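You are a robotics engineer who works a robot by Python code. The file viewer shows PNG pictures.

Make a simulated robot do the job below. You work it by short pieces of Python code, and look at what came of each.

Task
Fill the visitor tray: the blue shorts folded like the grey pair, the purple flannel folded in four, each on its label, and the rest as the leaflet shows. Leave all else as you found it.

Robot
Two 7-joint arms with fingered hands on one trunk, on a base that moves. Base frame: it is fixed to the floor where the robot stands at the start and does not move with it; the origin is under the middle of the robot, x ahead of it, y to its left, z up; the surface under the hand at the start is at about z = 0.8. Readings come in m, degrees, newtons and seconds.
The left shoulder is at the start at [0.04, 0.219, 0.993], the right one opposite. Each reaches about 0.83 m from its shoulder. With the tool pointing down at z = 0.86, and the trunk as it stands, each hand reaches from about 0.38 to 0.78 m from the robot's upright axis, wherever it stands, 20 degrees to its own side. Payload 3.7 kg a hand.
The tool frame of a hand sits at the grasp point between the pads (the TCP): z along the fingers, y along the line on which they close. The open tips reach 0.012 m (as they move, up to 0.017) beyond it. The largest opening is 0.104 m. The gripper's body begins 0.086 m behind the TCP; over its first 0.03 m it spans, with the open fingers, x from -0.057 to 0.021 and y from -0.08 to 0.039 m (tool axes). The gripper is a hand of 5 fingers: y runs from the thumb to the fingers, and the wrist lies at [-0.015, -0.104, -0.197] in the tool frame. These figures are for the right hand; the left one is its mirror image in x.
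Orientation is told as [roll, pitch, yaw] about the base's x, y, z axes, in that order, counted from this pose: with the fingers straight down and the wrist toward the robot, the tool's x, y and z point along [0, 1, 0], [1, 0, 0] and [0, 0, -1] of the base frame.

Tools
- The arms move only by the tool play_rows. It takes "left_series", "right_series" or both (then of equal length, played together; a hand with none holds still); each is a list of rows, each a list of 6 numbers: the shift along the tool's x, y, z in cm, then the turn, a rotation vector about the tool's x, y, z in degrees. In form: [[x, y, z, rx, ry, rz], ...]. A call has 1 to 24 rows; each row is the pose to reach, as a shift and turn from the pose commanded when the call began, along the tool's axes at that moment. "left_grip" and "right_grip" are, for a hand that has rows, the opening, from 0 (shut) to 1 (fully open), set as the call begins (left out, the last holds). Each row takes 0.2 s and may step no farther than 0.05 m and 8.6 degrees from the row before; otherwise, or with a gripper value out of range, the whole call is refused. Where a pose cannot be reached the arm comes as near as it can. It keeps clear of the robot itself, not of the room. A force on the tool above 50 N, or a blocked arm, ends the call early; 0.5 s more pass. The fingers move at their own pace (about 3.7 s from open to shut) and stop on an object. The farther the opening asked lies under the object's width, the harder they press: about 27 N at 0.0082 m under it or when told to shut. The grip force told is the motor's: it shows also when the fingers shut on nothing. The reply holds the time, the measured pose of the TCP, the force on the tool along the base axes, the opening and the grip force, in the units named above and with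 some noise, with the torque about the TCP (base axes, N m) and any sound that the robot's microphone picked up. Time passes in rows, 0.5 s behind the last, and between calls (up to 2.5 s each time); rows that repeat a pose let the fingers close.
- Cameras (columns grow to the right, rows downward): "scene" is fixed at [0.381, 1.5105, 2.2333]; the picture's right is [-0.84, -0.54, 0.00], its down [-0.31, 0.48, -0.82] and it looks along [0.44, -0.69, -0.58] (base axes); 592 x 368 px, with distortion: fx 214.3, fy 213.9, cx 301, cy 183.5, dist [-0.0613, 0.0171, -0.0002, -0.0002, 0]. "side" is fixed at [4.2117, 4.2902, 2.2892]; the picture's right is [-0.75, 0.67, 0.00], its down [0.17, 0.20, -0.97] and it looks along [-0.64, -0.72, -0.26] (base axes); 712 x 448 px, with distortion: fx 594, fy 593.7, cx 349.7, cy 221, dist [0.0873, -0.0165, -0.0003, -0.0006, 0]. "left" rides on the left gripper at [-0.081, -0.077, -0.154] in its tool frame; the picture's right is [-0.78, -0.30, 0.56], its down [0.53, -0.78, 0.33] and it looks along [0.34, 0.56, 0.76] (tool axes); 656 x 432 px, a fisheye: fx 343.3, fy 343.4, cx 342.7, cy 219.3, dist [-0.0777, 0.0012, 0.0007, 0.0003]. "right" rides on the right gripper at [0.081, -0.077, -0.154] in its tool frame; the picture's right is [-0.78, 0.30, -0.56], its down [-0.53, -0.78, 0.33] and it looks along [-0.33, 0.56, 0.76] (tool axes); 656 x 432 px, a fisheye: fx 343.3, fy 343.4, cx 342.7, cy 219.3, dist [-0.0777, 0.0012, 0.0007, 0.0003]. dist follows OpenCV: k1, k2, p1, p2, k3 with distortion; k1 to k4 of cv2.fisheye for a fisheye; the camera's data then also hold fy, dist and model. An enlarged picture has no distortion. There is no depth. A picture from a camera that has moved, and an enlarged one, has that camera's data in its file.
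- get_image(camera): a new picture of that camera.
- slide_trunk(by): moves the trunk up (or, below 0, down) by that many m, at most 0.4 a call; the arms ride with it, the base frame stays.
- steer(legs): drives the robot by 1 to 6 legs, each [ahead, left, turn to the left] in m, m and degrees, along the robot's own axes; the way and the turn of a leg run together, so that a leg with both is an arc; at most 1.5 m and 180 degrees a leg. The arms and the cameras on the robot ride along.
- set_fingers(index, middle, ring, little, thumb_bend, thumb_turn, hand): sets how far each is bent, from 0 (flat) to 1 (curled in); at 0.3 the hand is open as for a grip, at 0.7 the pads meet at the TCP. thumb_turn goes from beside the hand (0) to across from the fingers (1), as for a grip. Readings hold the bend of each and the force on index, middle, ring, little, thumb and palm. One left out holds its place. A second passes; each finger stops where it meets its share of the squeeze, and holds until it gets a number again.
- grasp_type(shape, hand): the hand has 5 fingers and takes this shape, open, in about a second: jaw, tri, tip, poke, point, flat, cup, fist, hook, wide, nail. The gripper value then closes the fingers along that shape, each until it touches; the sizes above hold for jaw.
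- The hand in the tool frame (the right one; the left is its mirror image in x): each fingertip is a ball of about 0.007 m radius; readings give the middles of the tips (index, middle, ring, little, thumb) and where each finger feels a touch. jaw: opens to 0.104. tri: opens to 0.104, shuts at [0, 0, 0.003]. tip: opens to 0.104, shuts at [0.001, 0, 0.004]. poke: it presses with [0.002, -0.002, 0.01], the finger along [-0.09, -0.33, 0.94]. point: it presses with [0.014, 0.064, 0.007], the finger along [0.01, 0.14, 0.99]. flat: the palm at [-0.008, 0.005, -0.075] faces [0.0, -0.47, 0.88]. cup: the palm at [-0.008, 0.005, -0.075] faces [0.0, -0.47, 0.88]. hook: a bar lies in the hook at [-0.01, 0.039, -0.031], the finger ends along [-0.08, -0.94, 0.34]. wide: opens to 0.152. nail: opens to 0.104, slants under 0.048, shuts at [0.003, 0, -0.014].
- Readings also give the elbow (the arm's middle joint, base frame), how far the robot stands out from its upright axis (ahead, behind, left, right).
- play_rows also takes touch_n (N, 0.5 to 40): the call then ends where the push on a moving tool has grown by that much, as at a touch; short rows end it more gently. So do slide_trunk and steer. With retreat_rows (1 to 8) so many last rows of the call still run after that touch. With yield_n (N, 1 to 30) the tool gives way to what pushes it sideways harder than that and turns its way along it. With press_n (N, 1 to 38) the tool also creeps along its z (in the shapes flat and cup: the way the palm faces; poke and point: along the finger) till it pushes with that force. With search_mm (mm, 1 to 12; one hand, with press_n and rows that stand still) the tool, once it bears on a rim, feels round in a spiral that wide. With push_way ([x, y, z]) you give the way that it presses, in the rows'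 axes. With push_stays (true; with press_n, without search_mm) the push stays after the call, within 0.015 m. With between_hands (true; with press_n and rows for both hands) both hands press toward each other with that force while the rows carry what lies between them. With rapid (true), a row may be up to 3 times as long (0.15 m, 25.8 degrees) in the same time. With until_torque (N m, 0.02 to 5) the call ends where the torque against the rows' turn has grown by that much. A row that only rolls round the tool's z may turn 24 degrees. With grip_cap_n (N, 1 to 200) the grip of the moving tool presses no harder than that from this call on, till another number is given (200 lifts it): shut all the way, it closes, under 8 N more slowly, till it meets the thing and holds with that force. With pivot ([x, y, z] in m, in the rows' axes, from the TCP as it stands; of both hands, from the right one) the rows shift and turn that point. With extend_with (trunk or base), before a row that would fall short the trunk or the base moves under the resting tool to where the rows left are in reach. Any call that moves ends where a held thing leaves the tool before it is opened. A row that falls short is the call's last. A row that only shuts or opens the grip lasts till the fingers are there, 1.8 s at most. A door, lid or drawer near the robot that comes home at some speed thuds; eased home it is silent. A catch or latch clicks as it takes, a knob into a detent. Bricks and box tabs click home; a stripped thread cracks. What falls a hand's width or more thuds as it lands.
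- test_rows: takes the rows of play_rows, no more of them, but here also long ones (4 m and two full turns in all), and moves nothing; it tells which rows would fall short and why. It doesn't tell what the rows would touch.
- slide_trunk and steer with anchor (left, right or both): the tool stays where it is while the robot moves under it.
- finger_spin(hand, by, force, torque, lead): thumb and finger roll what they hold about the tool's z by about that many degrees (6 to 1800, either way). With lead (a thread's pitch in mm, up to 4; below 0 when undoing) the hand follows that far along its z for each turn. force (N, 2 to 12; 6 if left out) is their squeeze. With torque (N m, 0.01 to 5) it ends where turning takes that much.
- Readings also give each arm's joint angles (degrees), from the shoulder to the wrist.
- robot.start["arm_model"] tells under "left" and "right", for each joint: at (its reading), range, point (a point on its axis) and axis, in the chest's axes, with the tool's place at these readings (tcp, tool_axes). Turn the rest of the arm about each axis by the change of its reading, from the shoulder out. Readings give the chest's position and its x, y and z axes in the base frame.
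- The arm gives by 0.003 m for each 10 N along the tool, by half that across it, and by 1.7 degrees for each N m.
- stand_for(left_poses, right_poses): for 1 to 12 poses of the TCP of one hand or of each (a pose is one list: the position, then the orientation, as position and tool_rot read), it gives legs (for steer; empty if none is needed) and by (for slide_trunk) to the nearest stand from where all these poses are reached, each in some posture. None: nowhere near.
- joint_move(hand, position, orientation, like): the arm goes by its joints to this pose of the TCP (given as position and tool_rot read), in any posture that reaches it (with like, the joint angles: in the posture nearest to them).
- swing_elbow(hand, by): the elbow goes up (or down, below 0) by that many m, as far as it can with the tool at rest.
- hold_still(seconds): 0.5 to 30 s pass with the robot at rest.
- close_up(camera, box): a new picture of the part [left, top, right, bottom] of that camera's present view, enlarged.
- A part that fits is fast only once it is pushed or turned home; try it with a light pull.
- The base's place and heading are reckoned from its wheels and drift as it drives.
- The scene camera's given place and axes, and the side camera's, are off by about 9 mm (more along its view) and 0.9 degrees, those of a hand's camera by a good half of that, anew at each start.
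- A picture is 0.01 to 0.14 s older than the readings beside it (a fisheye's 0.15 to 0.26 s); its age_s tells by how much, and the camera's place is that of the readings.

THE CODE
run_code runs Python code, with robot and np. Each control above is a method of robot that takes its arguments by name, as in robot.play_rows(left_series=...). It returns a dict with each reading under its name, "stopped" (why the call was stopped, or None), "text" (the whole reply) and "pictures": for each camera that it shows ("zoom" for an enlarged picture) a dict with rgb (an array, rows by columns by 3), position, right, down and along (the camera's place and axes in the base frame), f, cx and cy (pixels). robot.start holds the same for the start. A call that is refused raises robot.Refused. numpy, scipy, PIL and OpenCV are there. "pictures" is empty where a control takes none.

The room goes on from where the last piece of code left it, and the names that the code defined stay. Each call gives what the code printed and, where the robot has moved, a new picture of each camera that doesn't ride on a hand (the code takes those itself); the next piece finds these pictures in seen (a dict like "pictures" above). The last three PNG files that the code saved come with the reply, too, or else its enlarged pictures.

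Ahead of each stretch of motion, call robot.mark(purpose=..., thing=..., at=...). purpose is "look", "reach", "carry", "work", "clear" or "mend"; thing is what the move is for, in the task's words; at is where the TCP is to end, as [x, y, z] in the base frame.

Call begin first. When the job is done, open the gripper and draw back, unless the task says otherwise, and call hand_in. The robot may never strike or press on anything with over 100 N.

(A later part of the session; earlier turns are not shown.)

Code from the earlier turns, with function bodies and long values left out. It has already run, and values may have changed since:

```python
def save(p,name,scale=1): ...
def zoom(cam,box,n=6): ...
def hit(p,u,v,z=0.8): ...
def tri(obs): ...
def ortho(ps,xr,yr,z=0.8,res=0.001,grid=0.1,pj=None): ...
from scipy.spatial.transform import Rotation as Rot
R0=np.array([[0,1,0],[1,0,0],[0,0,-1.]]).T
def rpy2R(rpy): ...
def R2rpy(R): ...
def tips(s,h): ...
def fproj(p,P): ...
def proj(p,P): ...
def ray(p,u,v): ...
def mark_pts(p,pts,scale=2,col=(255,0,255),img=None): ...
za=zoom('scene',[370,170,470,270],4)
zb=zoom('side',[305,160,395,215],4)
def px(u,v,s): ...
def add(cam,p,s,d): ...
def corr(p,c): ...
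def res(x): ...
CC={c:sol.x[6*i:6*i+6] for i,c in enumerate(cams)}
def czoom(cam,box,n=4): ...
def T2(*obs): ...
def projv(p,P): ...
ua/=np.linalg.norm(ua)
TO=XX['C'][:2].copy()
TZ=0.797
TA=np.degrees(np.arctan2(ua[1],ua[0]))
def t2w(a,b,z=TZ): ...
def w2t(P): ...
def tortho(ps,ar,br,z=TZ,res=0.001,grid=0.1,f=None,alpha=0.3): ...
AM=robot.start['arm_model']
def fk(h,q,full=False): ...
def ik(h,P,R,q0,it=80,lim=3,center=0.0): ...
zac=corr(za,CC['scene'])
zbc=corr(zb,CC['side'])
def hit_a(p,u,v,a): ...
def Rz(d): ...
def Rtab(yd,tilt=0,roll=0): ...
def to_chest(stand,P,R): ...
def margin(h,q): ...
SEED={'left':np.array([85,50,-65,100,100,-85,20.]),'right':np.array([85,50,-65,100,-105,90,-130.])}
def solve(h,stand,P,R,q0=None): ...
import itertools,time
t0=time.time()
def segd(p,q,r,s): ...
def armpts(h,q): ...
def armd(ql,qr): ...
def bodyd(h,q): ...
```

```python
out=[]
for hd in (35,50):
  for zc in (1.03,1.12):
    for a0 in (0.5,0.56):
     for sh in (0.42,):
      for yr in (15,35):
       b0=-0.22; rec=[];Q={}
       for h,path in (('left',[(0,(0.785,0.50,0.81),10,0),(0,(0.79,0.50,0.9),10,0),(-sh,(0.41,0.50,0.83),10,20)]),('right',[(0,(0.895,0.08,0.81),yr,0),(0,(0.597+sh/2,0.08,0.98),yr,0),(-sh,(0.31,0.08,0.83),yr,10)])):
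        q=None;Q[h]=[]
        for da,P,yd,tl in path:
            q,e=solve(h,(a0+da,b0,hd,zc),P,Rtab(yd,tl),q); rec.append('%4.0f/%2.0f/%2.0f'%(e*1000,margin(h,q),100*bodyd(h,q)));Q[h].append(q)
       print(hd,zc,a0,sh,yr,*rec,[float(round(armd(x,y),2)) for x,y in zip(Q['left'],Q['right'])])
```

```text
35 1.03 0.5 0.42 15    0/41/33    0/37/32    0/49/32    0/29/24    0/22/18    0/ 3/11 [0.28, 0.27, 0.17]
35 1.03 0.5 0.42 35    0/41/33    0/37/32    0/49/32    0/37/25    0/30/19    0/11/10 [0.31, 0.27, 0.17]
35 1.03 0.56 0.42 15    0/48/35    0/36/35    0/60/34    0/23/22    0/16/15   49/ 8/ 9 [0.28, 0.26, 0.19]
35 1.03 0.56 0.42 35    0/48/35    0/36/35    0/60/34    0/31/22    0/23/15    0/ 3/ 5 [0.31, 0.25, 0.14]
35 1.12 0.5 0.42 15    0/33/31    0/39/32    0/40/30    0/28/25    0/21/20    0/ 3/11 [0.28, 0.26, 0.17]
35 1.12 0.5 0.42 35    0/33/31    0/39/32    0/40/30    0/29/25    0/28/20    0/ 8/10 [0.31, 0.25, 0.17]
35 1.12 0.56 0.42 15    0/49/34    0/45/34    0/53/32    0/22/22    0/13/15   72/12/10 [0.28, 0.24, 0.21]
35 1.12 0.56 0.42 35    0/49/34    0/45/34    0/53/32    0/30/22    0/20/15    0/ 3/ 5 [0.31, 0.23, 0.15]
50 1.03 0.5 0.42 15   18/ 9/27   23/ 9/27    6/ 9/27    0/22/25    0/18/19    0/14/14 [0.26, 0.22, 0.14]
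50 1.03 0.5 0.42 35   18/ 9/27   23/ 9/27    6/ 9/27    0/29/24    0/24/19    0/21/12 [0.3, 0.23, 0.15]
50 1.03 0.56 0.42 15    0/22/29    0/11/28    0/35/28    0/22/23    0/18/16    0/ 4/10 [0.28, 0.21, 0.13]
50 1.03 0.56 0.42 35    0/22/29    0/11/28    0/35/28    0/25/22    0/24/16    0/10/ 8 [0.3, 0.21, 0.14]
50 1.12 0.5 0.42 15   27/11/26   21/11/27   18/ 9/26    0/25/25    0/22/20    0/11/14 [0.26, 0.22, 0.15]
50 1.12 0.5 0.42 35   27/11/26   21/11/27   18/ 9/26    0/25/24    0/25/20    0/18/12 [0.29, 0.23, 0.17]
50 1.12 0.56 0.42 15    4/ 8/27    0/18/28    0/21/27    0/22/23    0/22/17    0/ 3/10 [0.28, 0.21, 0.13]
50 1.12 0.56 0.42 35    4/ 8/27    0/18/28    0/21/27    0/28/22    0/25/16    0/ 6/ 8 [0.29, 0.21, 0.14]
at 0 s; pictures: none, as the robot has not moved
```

```python
from scipy.spatial.transform import Slerp
from scipy.interpolate import CubicSpline, PchipInterpolator
S=dict(robot.start)
def upd(r,show=True):
    global S
    S.update({k:v for k,v in r.items() if k not in('pictures',)})
    if show: brief(r)
    return r
def brief(r):
    print('t',r.get('time'),'stopped:',r.get('stopped'),'base',r.get('robot x, y, heading'),'chest z',r.get('chest position',[0,0,0])[2])
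    for h in('left','right'):
        if h+'_position' in r: print(' ',h,r[h+'_position'],r[h+'_tool_rot'],'F',r[h+'_wrist_force'],'gap',r[h+'_finger_gap'],'gf',r[h+'_gripper_force'],r[h+'_finger forces'],'q',r[h+'_joint angles'])
    extra=[l for l in r['text'].split('\n') if not any(l.startswith(k) for k in('left_','right_','time','trunk','robot x','stands','chest'))]
    if extra: print('  ',extra)
def pose(h): return np.array(S[h+'_position'],float),rpy2R(S[h+'_tool_rot'])
def rows_from(p0,r0,poses):
    return [list(map(float,np.concatenate([100*r0.T@(P-p0),np.degrees(Rot.from_matrix(r0.T@R).as_rotvec())]))) for P,R in poses]
def path(keys,n=None,step=0.04,ang=7.0,ease=True):
    """smooth path through key poses [(P,R)], first key = start (not included)"""
    Ps=np.array([k[0] for k in keys]);Rs=Rot.from_matrix([k[1] for k in keys])
    d=np.maximum(np.linalg.norm(np.diff(Ps,axis=0),axis=1)/step,np.degrees((Rs[:-1].inv()*Rs[1:]).magnitude())/ang)+1e-6
    s=np.concatenate([[0],np.cumsum(d)]);f=PchipInterpolator(s,Ps) if len(keys)>2 else (lambda t:Ps[0]+(Ps[1]-Ps[0])*(t/s[-1])[:,None])
    sl=Slerp(s,Rs)
    tt=np.linspace(0,s[-1],400);PP=f(tt);RR=sl(tt)
    dd=np.maximum(np.linalg.norm(np.diff(PP,axis=0),axis=1)/step,np.degrees((RR[:-1].inv()*RR[1:]).magnitude())/ang)+1e-9
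    L=np.concatenate([[0],np.cumsum(dd)])
    if n is None: n=max(1,int(np.ceil(L[-1]+(1.3 if ease and L[-1]>1.5 else 0))))
    w=np.ones(n)
    if ease and n>=3: w[0]=0.6;w[-1]=0.45
    if ease and n>=6: w[-2]=0.8
    u=np.interp(np.cumsum(w)/w.sum()*L[-1],L,tt);u[-1]=s[-1]
    return list(zip(f(u),sl(np.clip(u,0,s[-1])).as_matrix()))
def plan(keys,start=None,**kw):
    st={h:(start[h] if start and h in start else pose(h)) for h in keys}
    n=kw.pop('n',None) or max(len(path([st[h]]+keys[h],**kw)) for h in keys)
    return {h+'_series':rows_from(*st[h],path([st[h]]+keys[h],n=n,**kw)) for h in keys}
K={'left':[(np.array([0.17,0.585,1.02]),rpy2R([0,0,35])),(np.array([0.02,0.62,1.0]),rpy2R([0,0,75]))],
   'right':[(np.array([0.36,-0.52,0.98]),rpy2R([0,0,-35])),(np.array([0.02,-0.62,1.0]),rpy2R([0,0,-75]))]}
pl=plan(K);print(len(pl['left_series']))
print(robot.test_rows(**pl)['text'])
for hd in (130,140):
  for zc in (1.03,1.08):
    for a0 in (1.14,1.2):
     for sh in (0.42,):
      for yr in (160,145):
       b0=-0.22; rec=[];Q={}
       for h,pth in (('right',[(0,(0.785,0.495,0.81),170,0),(0,(0.79,0.495,0.9),170,0),(-sh,(0.42,0.495,0.825),170,0)]),('left',[(0,(0.895,0.08,0.81),yr,0),(0,(0.597+sh/2,0.08,0.98),yr,0),(-sh,(0.31,0.08,0.825),yr+15,-10)])):
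        q=None;Q[h]=[]
        for da,P,yd,tl in pth:
            q,e=solve(h,(a0+da,b0,hd,zc),P,Rtab(yd,tl),q); rec.append('%4.0f/%2.0f/%2.0f'%(e*1000,margin(h,q),100*bodyd(h,q)));Q[h].append(q)
       print(hd,zc,a0,sh,yr,*rec,[float(round(armd(x,y),2)) for x,y in zip(Q['left'],Q['right'])])
```

```text
19
every row is in reach
left fingertips at the last pose, as now bent (base frame): [[0.041, 0.673, 0.998], [0.024, 0.679, 0.997], [0.008, 0.684, 1.001], [-0.007, 0.685, 1.02], [0.005, 0.562, 0.999]]
right fingertips at the last pose, as now bent (base frame): [[0.04, -0.675, 0.997], [0.024, -0.68, 0.996], [0.008, -0.685, 1.0], [-0.007, -0.687, 1.019], [0.004, -0.563, 0.998]]
130 1.03 1.14 0.42 160  212/12/30  187/12/29  203/12/31    0/11/17    0/14/21    0/18/27 [0.26, 0.24, 0.27]
130 1.03 1.14 0.42 145  212/12/30  187/12/29  203/12/31    0/12/16    0/18/21    0/22/27 [0.27, 0.27, 0.28]
130 1.03 1.2 0.42 160  155/13/28  225/13/28  143/13/29    0/12/21    0/14/23    0/19/29 [0.21, 0.25, 0.23]
130 1.03 1.2 0.42 145  155/13/28  225/13/28  143/13/29    0/14/20    0/18/24    0/24/29 [0.23, 0.28, 0.23]
130 1.08 1.14 0.42 160  137/12/29  208/12/29  112/12/30    0/ 8/17    0/14/21    0/19/27 [0.22, 0.25, 0.19]
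130 1.08 1.14 0.42 145  137/12/29  208/12/29  112/12/30    0/ 8/16    0/17/21    0/23/27 [0.24, 0.28, 0.2]
130 1.08 1.2 0.42 160  201/11/28  207/11/28  170/11/29    0/10/21    0/14/24    0/21/29 [0.24, 0.25, 0.25]
130 1.08 1.2 0.42 145  201/11/28  207/11/28  170/11/29    0/12/20    0/18/24    0/26/29 [0.27, 0.27, 0.26]
140 1.03 1.14 0.42 160  135/12/33  191/12/33  103/11/32    0/14/16    0/17/21    0/21/26 [0.24, 0.26, 0.2]
140 1.03 1.14 0.42 145  135/12/33  191/12/33  103/11/32    0/15/16    0/21/21    0/25/27 [0.24, 0.28, 0.2]
140 1.03 1.2 0.42 160  124/12/30  182/12/31  109/12/31    0/12/20    0/17/23    0/22/28 [0.22, 0.25, 0.2]
140 1.03 1.2 0.42 145  124/12/30  182/12/31  109/12/31    0/18/20    0/22/24    0/26/28 [0.24, 0.28, 0.2]
140 1.08 1.14 0.42 160  102/12/31  122/12/32   97/12/33    0/10/16    0/17/22    0/21/26 [0.22, 0.23, 0.2]
140 1.08 1.14 0.42 145  102/12/31  122/12/32   97/12/33    0/12/16    0/21/22    0/25/26 [0.24, 0.26, 0.2]
140 1.08 1.2 0.42 160  144/12/30  187/12/31  104/12/31    0/10/20    0/17/24    0/23/28 [0.24, 0.25, 0.2]
140 1.08 1.2 0.42 145  144/12/30  187/12/31  104/12/31    0/16/20    0/22/24    0/28/28 [0.26, 0.28, 0.2]
at 0 s; pictures: scene, side
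```

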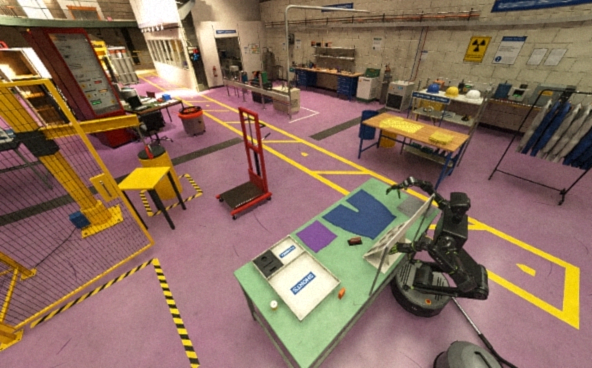

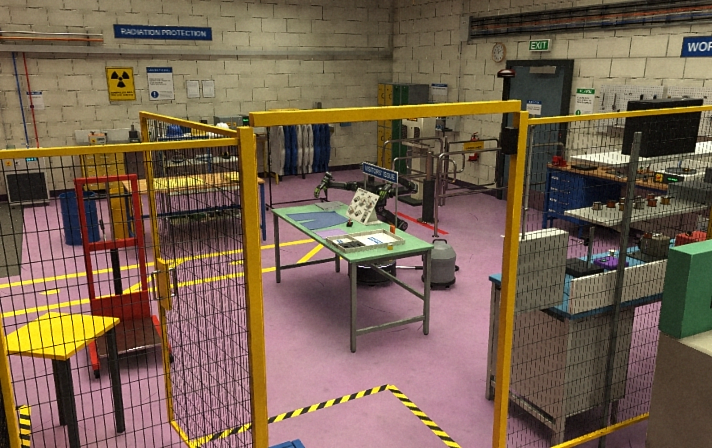

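```python
robot.mark(purpose='clear',thing='hands clear of the sign posts, to drive round the table to the blue shorts',at=[0.02,-0.62,1.0])
r=upd(robot.play_rows(**pl)); print(r['stands out'],r['left_elbow'],r['right_elbow'])
def wide(h,n=2): return czoom(h,[0,30,200,290],n)
wl=wide('left');wr=wide('right')
save(np.concatenate([wl['rgb'],wr['rgb']],1),'a.png',1.3)
```

```text
t 5.0 stopped: None base [0.0005, 0.002, 0.3] chest z 0.9911
  left [0.0202, 0.6189, 1.0012] [-0.2, -0.3, 74.7] F [0.2, -0.2, -0.2] gap 0.1037 gf 0.0 [0.1, 0.0, 0.0, 0.0, 0.0, 0.0] q [90.8, 144.2, -45.7, 112.9, 81.6, -103.4, 37.1]
  right [0.0189, -0.6205, 1.0003] [0.0, 0.1, -75.1] F [0.0, -0.4, 0.2] gap 0.1037 gf 0.0 [0.0, 0.1, 0.0, 0.0, 0.0, 0.1] q [90.6, 144.1, -46.0, 112.6, -98.7, 103.5, -142.9]
   ["left joints allow a turn about the tool's z of: [140.0, -170.0]", "right joints allow a turn about the tool's z of: [180.0, -20.0]"]
[0.26, 0.43, 0.7, 0.7] [-0.2091, 0.4161, 1.002] [-0.2091, -0.4169, 1.0029]
at 5 s; pictures: scene, side, a.png
```

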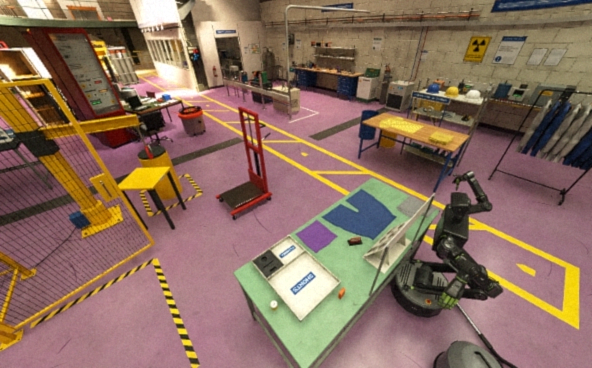

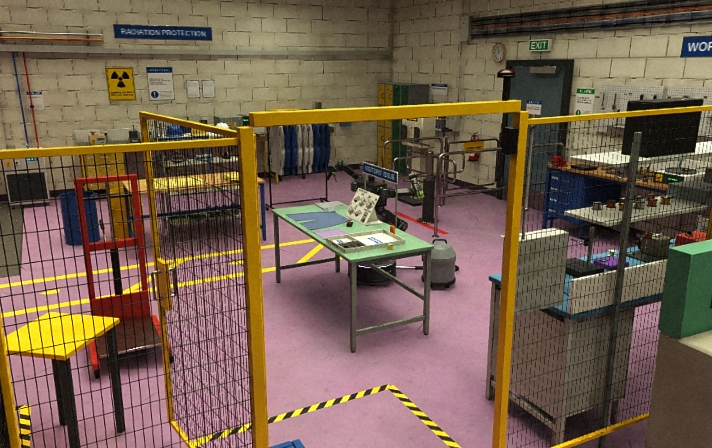

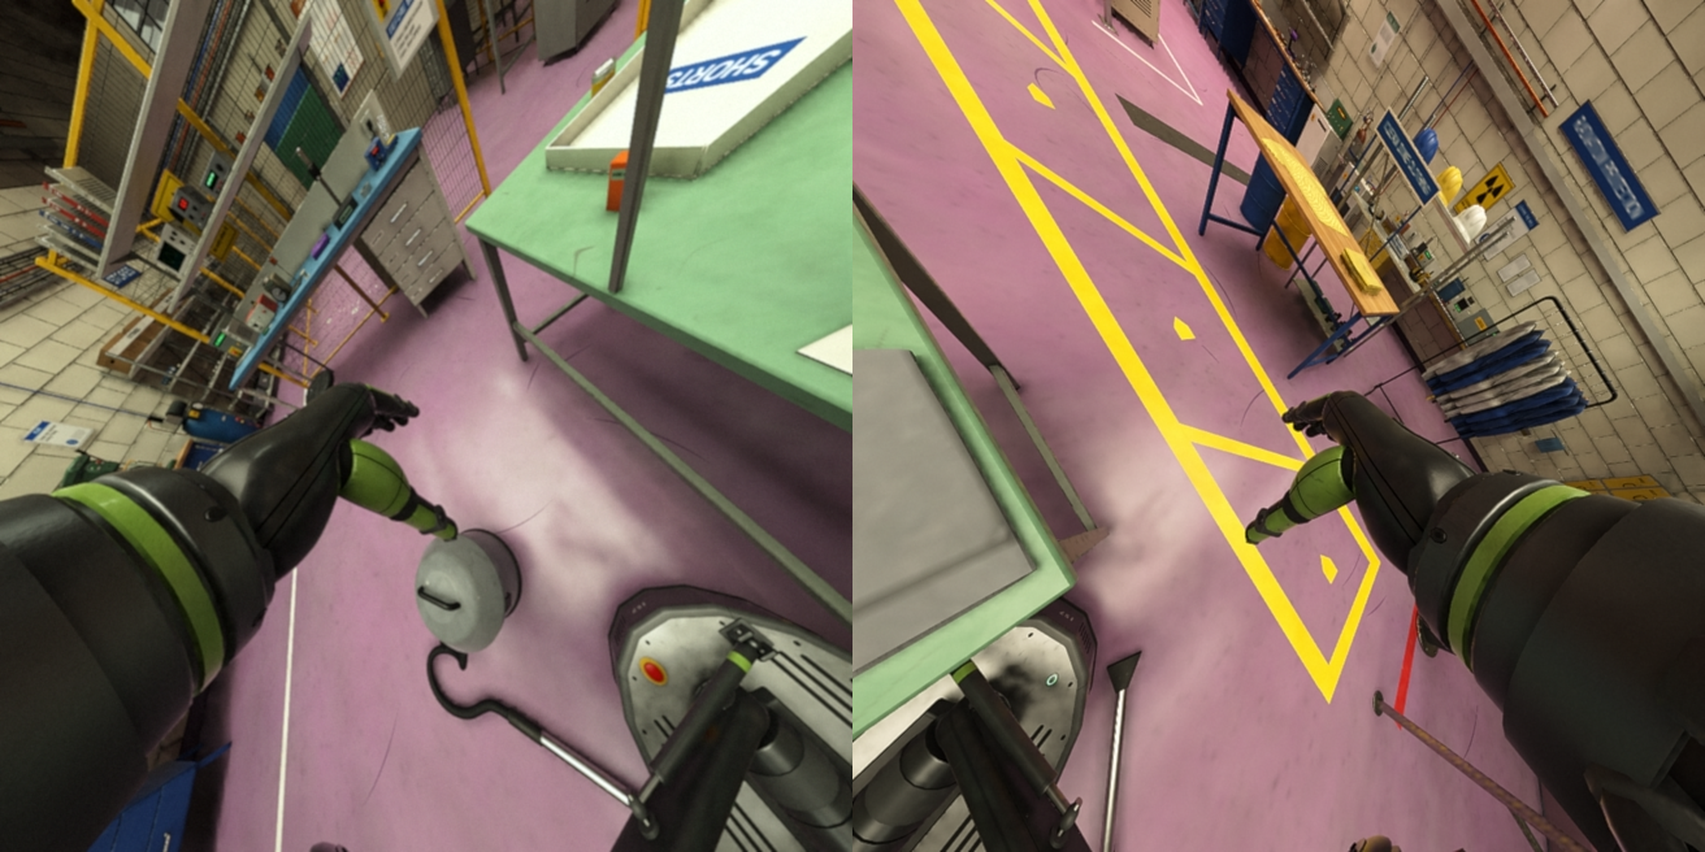

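```python
def leg_to(cur,tgt):
    """constant-twist leg from cur (a,b,hd) to tgt"""
    th=np.radians(tgt[2]-cur[2]); d=Rz(cur[2])[:2,:2].T@(np.array(tgt[:2])-np.array(cur[:2]))
    if abs(th)>1e-6:
        V=np.array([[np.sin(th),-(1-np.cos(th))],[1-np.cos(th),np.sin(th)]])/th; d=np.linalg.solve(V,d)
    return [float(d[0]),float(d[1]),float(np.degrees(th))]
def legs_to(cur,tg):
    L=[]
    for t in tg: L.append(leg_to(cur,t));cur=t
    return L
def base_t():
    x,y,h=S['robot x, y, heading'];p=w2t(np.array([x,y,0.]));return np.array([p[0],p[1],h-TA])
print(base_t())
robot.mark(purpose='reach',thing='blue shorts: drive round the table, past the vacuum cleaner',at=[0.2,1.0,1.07])
r=upd(robot.slide_trunk(by=0.07),False);print(r['stands out'],r['chest position'])
L=legs_to(base_t(),[(0.58,0.988,-90),(0.80,0.988,-90)]);print(L)
r=upd(robot.steer(legs=L));print(base_t())
z=czoom('scene',[330,190,530,368],3);save(mark_pts(z,np.concatenate([tips(S,'left'),tips(S,'right')]),2.3),'a.png')
```

```text
[  0.4151   0.9625 -74.3227]
[0.26, 0.4, 0.7, 0.7] [-0.0041, -0.0001, 1.0633]
[[-0.0027418642202031427, 0.16737431211204984, -15.677260561750229], [4.8849813083506907e-17, 0.22000000000000008, 0.0]]
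t 9.8 stopped: None base [0.0828, 0.381, -15.9] chest z 1.0632
  left [0.2698, 0.9723, 1.0705] [-0.2, -0.2, 58.9] F [0.3, 0.0, 0.1] gap 0.1037 gf 0.1 [0.0, 0.0, 0.1, 0.0, 0.0, 0.0] q [91.2, 144.3, -46.1, 113.2, 81.4, -103.3, 37.1]
  right [-0.0694, -0.2203, 1.0705] [-0.1, 0.0, -91.0] F [0.0, 0.3, 0.0] gap 0.1037 gf 0.1 [0.0, 0.0, 0.0, 0.0, 0.0, 0.0] q [91.1, 144.0, -46.4, 112.9, -99.1, 103.5, -142.8]
[  0.8023   0.9837 -90.5227]
at 10 s; pictures: scene, side, a.png
```

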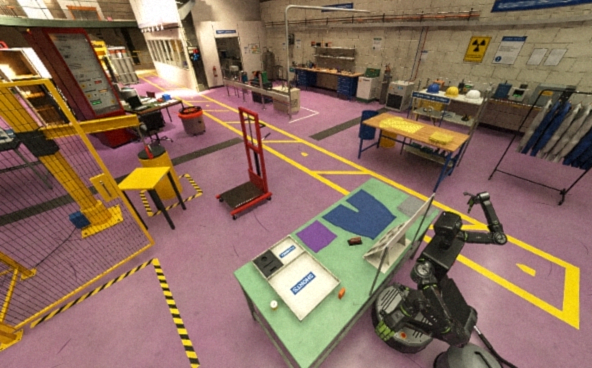

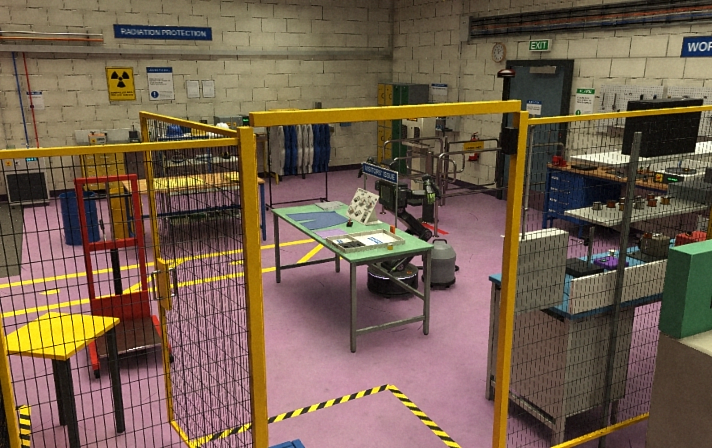

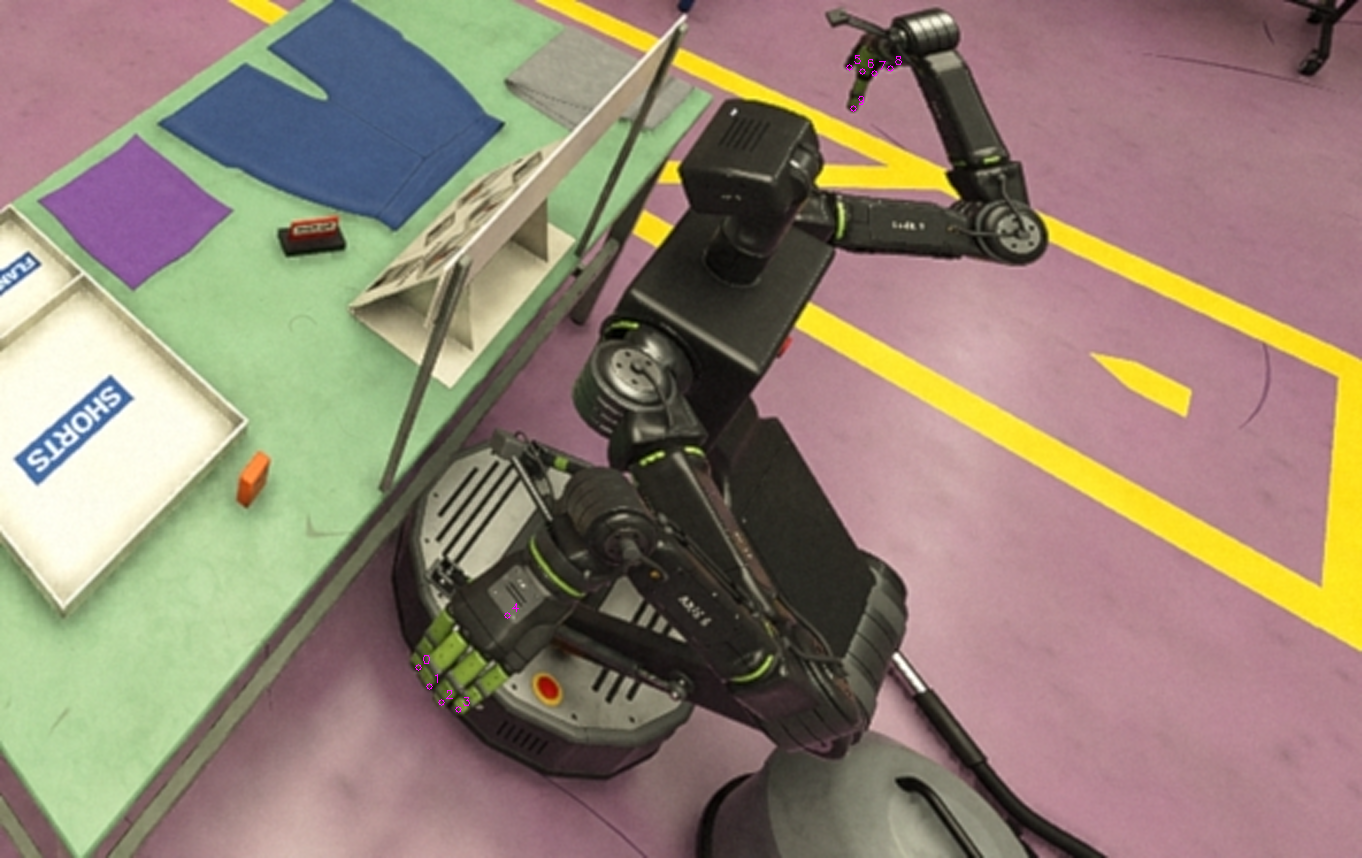

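```python
robot.mark(purpose='reach',thing='blue shorts: drive round the end of the table',at=list(map(float,t2w(2.2,0.0,1.07))))
L=legs_to(base_t(),[(1.08,0.99,-90),(1.5,1.10,-90),(1.80,1.12,-92),(2.2,0.72,-180)]);print(L)
r=upd(robot.steer(legs=L));print(base_t())
z=czoom('side',[330,130,600,400],3);save(mark_pts(z,np.concatenate([tips(S,'left'),tips(S,'right')]),2),'a.png')
wl=wide('left');wr=wide('right')
save(np.concatenate([wl['rgb'],wr['rgb']],1),'b.png',1.3)
```

```text
[[-0.00758330897776253, 0.27763425402995345, 0.5227394382497721], [-0.11, 0.41999999999999993, 0.0], [-0.025233956931942105, 0.29962047178899276, -2.0], [-0.0109141288944543, 0.6252700255964585, -88.0]]
t 19.4 stopped: None base [0.7099, 1.6534, -105.8] chest z 1.0633
  left [1.2986, 1.4649, 1.0702] [-0.2, -0.1, -31.4] F [0.1, -0.4, -0.2] gap 0.1037 gf 0.0 [0.0, 0.0, 0.1, 0.0, 0.0, 0.0] q [91.1, 144.3, -46.0, 113.3, 81.4, -103.4, 37.2]
  right [0.1076, 1.8091, 1.0709] [0.0, -0.1, 178.8] F [0.7, 0.2, 0.0] gap 0.1037 gf 0.0 [0.1, 0.1, 0.0, 0.0, 0.1, 0.0] q [91.2, 144.0, -46.5, 112.8, -99.1, 103.4, -142.9]
   ['cut short: leg 4']
[   2.1955    0.7164 -180.4227]
at 19 s; pictures: scene, side, a.png, b.png
```

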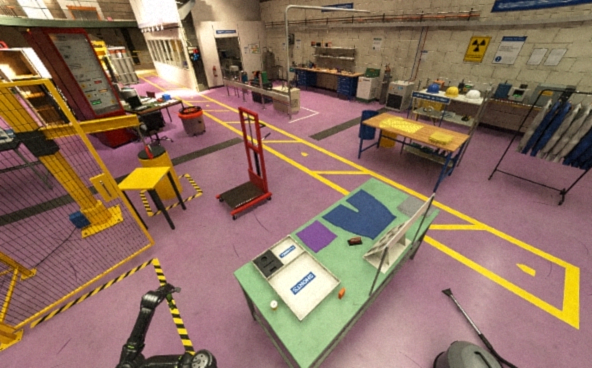

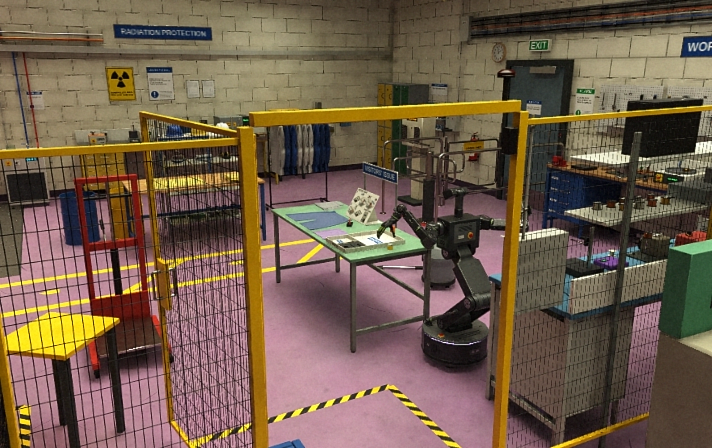

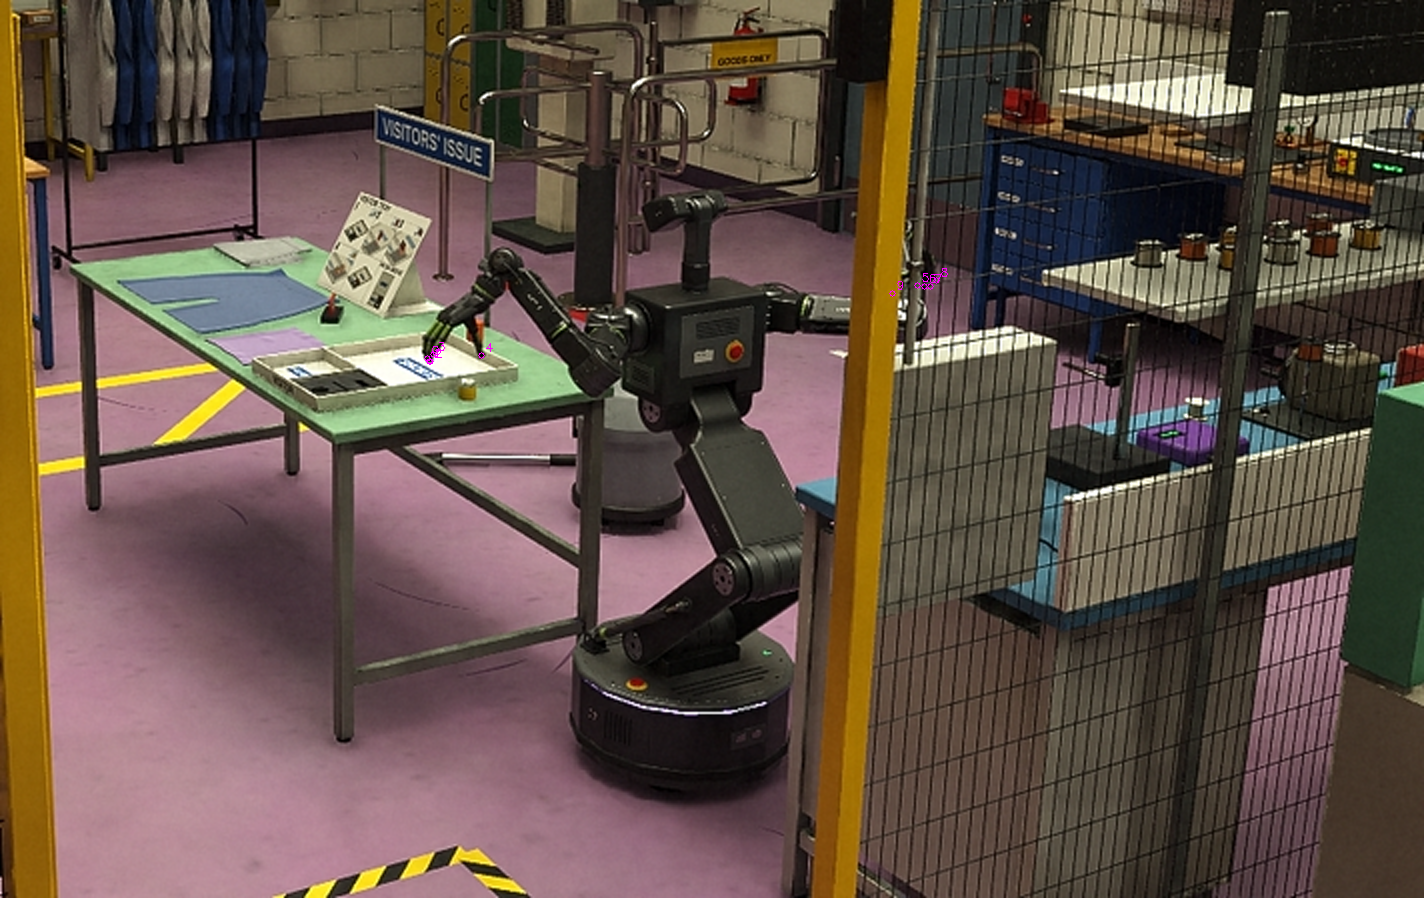

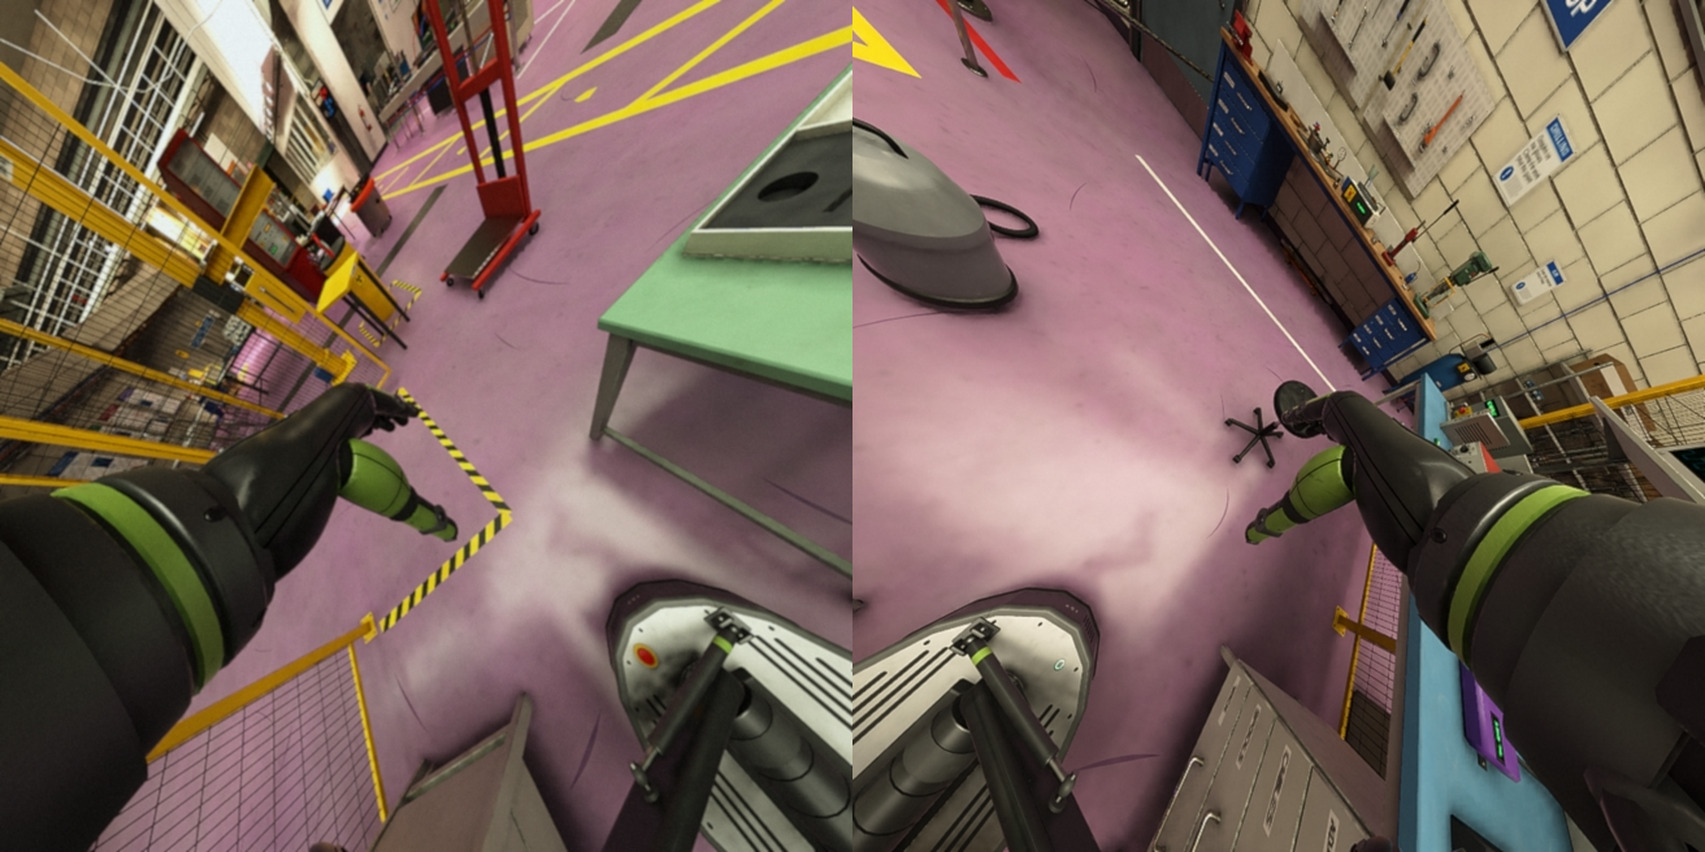

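```python
print(r['text'])
save(tortho([wl],[1.4,2.0],[-0.2,0.5],z=TZ,res=0.001,grid=0.05),'a.png')
z=czoom('scene',[110,270,230,368],3);save(mark_pts(z,tips(S,'left'),2),'b.png')
```

```text
time: 19.4
left_position: [1.2986, 1.4649, 1.0702]
left_tool_rot: [-0.2, -0.1, -31.4]
left_wrist_force: [0.1, -0.4, -0.2]
left_torque: [0.05, 0.0, 0.01]
left_finger_gap: 0.1037
left_gripper_force: 0.0
left_shape: jaw
left_bend: [0.3, 0.3, 0.3, 0.3, 0.3, 0.97]
left_finger forces: [0.0, 0.0, 0.1, 0.0, 0.0, 0.0]
left_fingertips: [[-0.006, 0.0577, 0.0029], [0.0118, 0.0592, 0.0048], [0.0279, 0.0599, 0.0], [0.0426, 0.0569, -0.0197], [0.0003, -0.0582, 0.0022]]
left_joint angles: [91.1, 144.3, -46.0, 113.3, 81.4, -103.4, 37.2]
left_elbow: [1.166, 1.742, 1.0728]
right_position: [0.1076, 1.8091, 1.0709]
right_tool_rot: [0.0, -0.1, 178.8]
right_wrist_force: [0.7, 0.2, 0.0]
right_torque: [-0.03, 0.09, 0.01]
right_finger_gap: 0.1037
right_gripper_force: 0.0
right_shape: jaw
right_bend: [0.3, 0.3, 0.3, 0.3, 0.3, 0.97]
right_finger forces: [0.1, 0.1, 0.0, 0.0, 0.1, 0.0]
right_fingertips: [[0.0065, 0.058, 0.003], [-0.0118, 0.0588, 0.0035], [-0.0281, 0.059, 0.0004], [-0.0429, 0.0572, -0.0195], [0.0, -0.0588, 0.0025]]
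right_joint angles: [91.2, 144.0, -46.5, 112.8, -99.1, 103.4, -142.9]
right_elbow: [0.3649, 1.972, 1.0721]
trunk travel left (down, up): [-0.301, 0.17]
robot x, y, heading: [0.7099, 1.6534, -105.8]
stands out: [0.26, 0.4, 0.7, 0.7]
chest position: [0.711, 1.6593, 1.0633]
chest axes: [[-0.2775, -0.9607, 0.0035], [0.9607, -0.2775, -0.002], [0.0029, 0.0028, 1.0]]
cut short: leg 4
at 19 s; pictures: a.png, b.png
```

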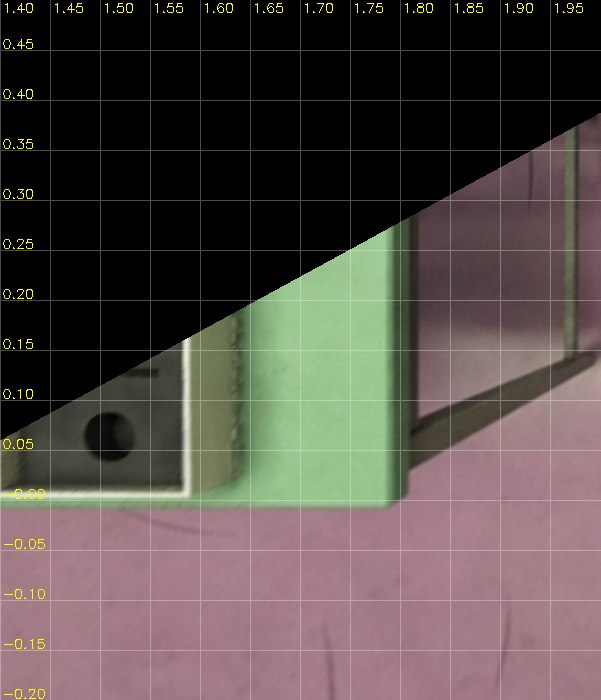

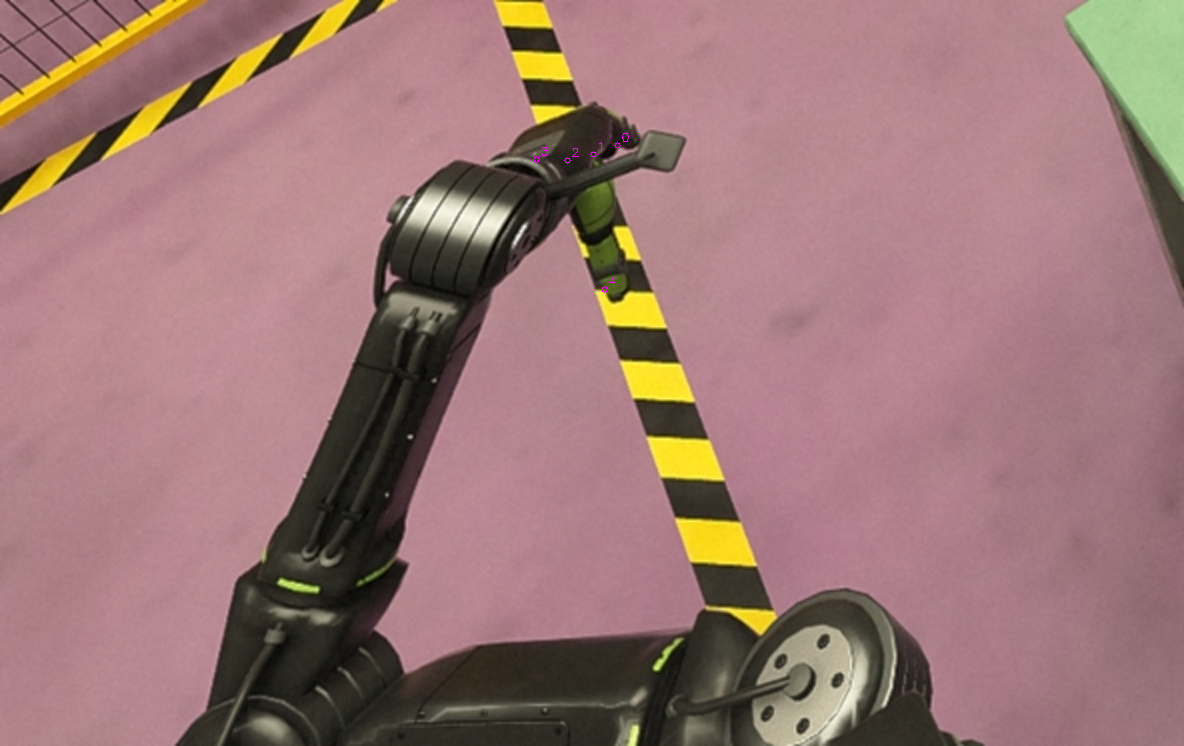

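```python
SEED['right']=SEED['left'].copy()
for hd in (125,135):
  for zc in (1.063,):
    for a0 in (1.12,1.17,1.22):
     for sh in (0.42,):
      for yr in (160,145):
       b0=-0.22; rec=[];Q={}
       for h,pth in (('right',[(0,(0.785,0.495,0.81),170,0),(0,(0.79,0.495,0.9),170,0),(-sh,(0.42,0.495,0.825),170,0)]),('left',[(0,(0.895,0.08,0.81),yr,0),(0,(0.597+sh/2,0.08,0.98),yr,0),(-sh,(0.31,0.08,0.825),yr+15,-10)])):
        q=None;Q[h]=[]
        for da,P,yd,tl in pth:
            q,e=solve(h,(a0+da,b0,hd,zc),P,Rtab(yd,tl),q); rec.append('%4.0f/%2.0f/%2.0f'%(e*1000,margin(h,q),100*bodyd(h,q)));Q[h].append(q)
       print(hd,zc,a0,sh,yr,*rec,[float(round(armd(x,y),2)) for x,y in zip(Q['left'],Q['right'])],np.round(Q['left'][0]),np.round(Q['right'][0]))
```

```text
125 1.063 1.12 0.42 160   54/ 8/25   50/ 8/25   28/ 8/26    0/10/16    0/14/20    0/17/26 [0.14, 0.21, 0.25] [  95.    7. -106.  117.   67. -105.  145.] [ 82.   3. -51.  10.  77. -55. -48.]
125 1.063 1.12 0.42 145   54/ 8/25   50/ 8/25   28/ 8/26    0/10/15    0/16/20    0/21/26 [0.15, 0.22, 0.26] [  89.   13. -101.  122.   55. -105.  129.] [ 82.   3. -51.  10.  77. -55. -48.]
125 1.063 1.17 0.42 160   80/ 8/24   74/ 8/25   51/ 8/25    0/ 8/19    0/12/22    0/18/28 [0.16, 0.22, 0.24] [  90.   17. -101.  118.   59. -107.  135.] [ 81.   0. -53.  10.  77. -51. -45.]
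125 1.063 1.17 0.42 145   80/ 8/24   74/ 8/25   51/ 8/25    0/ 9/18    0/16/22    0/22/28 [0.17, 0.23, 0.25] [  82.   23.  -94.  123.   47. -106.  117.] [ 81.   0. -53.  10.  77. -51. -45.]
125 1.063 1.22 0.42 160  107/ 8/24  101/ 8/24   76/ 8/25    0/10/22    0/12/24    0/20/30 [0.17, 0.21, 0.24] [  87.   26.  -99.  118.   54. -105.  126.] [ 81.  -3. -55.  10.  76. -47. -41.]
125 1.063 1.22 0.42 145  107/ 8/24  101/ 8/24   76/ 8/25    0/12/21    0/16/24    0/25/30 [0.18, 0.24, 0.24] [  79.   31.  -90.  123.   44. -103.  107.] [ 81.  -3. -55.  10.  76. -47. -41.]
135 1.063 1.12 0.42 160   23/ 9/27   20/ 9/27    0/15/28    0/10/15    0/16/20    0/20/26 [0.14, 0.21, 0.27] [  92.   -2. -102.  110.   62. -105.  136.] [ 81.  15. -49.  11.  77. -59. -49.]
135 1.063 1.12 0.42 145   23/ 9/27   20/ 9/27    0/15/28    0/10/15    0/20/21    0/23/26 [0.15, 0.21, 0.28] [  85.    4.  -97.  115.   50. -105.  119.] [ 81.  15. -49.  11.  77. -59. -49.]
135 1.063 1.17 0.42 160   48/ 8/26   43/ 8/27   20/ 8/27    0/11/19    0/16/22    0/21/28 [0.16, 0.22, 0.26] [  90.    7. -100.  111.   57. -104.  128.] [ 81.  11. -51.  10.  77. -55. -46.]
135 1.063 1.17 0.42 145   48/ 8/26   43/ 8/27   20/ 8/27    0/13/18    0/20/23    0/25/28 [0.17, 0.23, 0.27] [  82.   13.  -94.  116.   46. -102.  110.] [ 81.  11. -51.  10.  77. -55. -46.]
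135 1.063 1.22 0.42 160   74/ 8/26   69/ 8/26   44/ 8/26    0/10/22    0/16/25    0/22/29 [0.17, 0.23, 0.25] [  83.   15.  -94.  110.   49. -105.  117.] [ 81.   7. -52.  10.  76. -50. -42.]
135 1.063 1.22 0.42 145   74/ 8/26   69/ 8/26   44/ 8/26    0/16/22    0/21/25    0/27/29 [0.18, 0.25, 0.26] [ 80.  20. -91. 114.  43. -99. 102.] [ 81.   7. -52.  10.  76. -50. -42.]
at 19 s; pictures: none, as the robot has not moved
```

```python
for hd in (140,150):
  for zc in (1.063,):
    for a0 in (1.06,1.1,1.14):
     for sh in (0.40,):
      for yr in (150,):
       b0=-0.21; rec=[];Q={}
       for h,pth in (('right',[(0,(0.785,0.49,0.81),165,0),(0,(0.78,0.49,0.92),165,0),(-sh,(0.42,0.49,0.825),165,0)]),('left',[(0,(0.895,0.08,0.81),yr,0),(0,(0.597+sh/2,0.08,0.98),yr,0),(-sh,(0.31,0.08,0.825),yr+20,-10)])):
        q=None;Q[h]=[]
        for da,P,yd,tl in pth:
            q,e=solve(h,(a0+da,b0,hd,zc),P,Rtab(yd,tl),q); rec.append('%4.0f/%2.0f/%2.0f'%(e*1000,margin(h,q),100*bodyd(h,q)));Q[h].append(q)
       print(hd,zc,a0,sh,yr,*rec,[float(round(armd(x,y),2)) for x,y in zip(Q['left'],Q['right'])],np.round(Q['left'][0]),np.round(Q['right'][0]))
```

```text
140 1.063 1.06 0.4 150    0/48/32    0/41/32    0/49/33    0/11/ 9    0/20/16    0/21/25 [0.15, 0.25, 0.26] [  91.  -12. -102.  110.   60. -104.  132.] [ 69.  41. -54.  50.  79. -62. -25.]
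140 1.063 1.1 0.4 150    0/35/30    0/33/30    0/47/31    0/12/12    0/20/19    0/22/26 [0.16, 0.25, 0.26] [  90.   -5. -101.  112.   57. -103.  127.] [ 73.  32. -53.  37.  76. -61. -29.]
140 1.063 1.14 0.4 150    2/ 6/28    6/14/28    0/34/29    0/11/15    0/20/22    0/23/27 [0.15, 0.23, 0.26] [  85.    2.  -97.  113.   50. -104.  118.] [ 82.  16. -49.   8.  75. -58. -43.]
150 1.063 1.06 0.4 150    0/56/35    0/41/35    0/53/36    0/ 4/ 6    0/20/15    0/23/24 [0.15, 0.24, 0.26] [  86.  -19.  -99.  105.   54. -105.  122.] [ 62.  60. -54.  64.  84. -59. -19.]
150 1.063 1.1 0.4 150    0/53/34    0/41/34    0/51/35    0/10/10    0/22/18    0/24/25 [0.17, 0.26, 0.26] [  85.  -13.  -98.  106.   51. -103.  117.] [ 66.  52. -54.  55.  80. -60. -20.]
150 1.063 1.14 0.4 150    0/42/32    0/41/33    0/50/33    0/14/13    0/23/22    0/25/25 [0.18, 0.27, 0.26] [  84.   -7.  -96.  106.   48. -101.  111.] [ 70.  43. -53.  44.  77. -60. -23.]
at 19 s; pictures: none, as the robot has not moved
```

```python
robot.mark(purpose='reach',thing='blue shorts: drive to the front of the table',at=list(map(float,t2w(1.45,0.31,1.07))))
L=legs_to(base_t(),[(2.19,0.02,-182),(2.09,-0.27,-193),(1.80,-0.39,-205),(1.115,-0.22,-213)]);print(L)
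r=upd(robot.steer(legs=L));print(base_t())
z=czoom('scene',[180,170,420,330],3);save(mark_pts(z,np.concatenate([tips(S,'left'),tips(S,'right')]),2.5),'a.png')
wl=wide('left');wr=wide('right')
save(np.concatenate([wl['rgb'],wr['rgb']],1),'b.png',1.3)
save(tortho([wr],[0.8,1.85],[-0.05,0.85],z=TZ,res=0.0008,grid=0.05),'c.png')
```

```text
[[-0.009250534345093112, 0.6964218091099347, -1.5772605617502222], [0.06138612251517566, 0.30103373750028123, -11.0], [0.23556251104721393, 0.20825741823793906, -12.000000000000002], [0.6820860672861888, 0.18355831014634347, -8.0]]
t 30.7 stopped: None base [1.3104, 0.3578, -139.6] chest z 1.0632
  left [1.6954, -0.1263, 1.071] [-0.1, -0.2, -64.9] F [-0.2, -0.2, -0.2] gap 0.1037 gf 0.0 [0.0, 0.0, 0.0, 0.0, 0.0, 0.0] q [91.2, 144.3, -46.1, 113.2, 81.4, -103.3, 37.1]
  right [0.8918, 0.8176, 1.0697] [-0.1, 0.1, 145.3] F [0.3, -0.2, 0.2] gap 0.1037 gf 0.1 [0.0, 0.0, 0.1, 0.1, 0.1, 0.0] q [91.1, 143.9, -46.4, 112.9, -99.1, 103.5, -142.8]
[   1.1055   -0.2061 -214.2227]
at 31 s; pictures: scene, side, a.png, b.png, c.png
```

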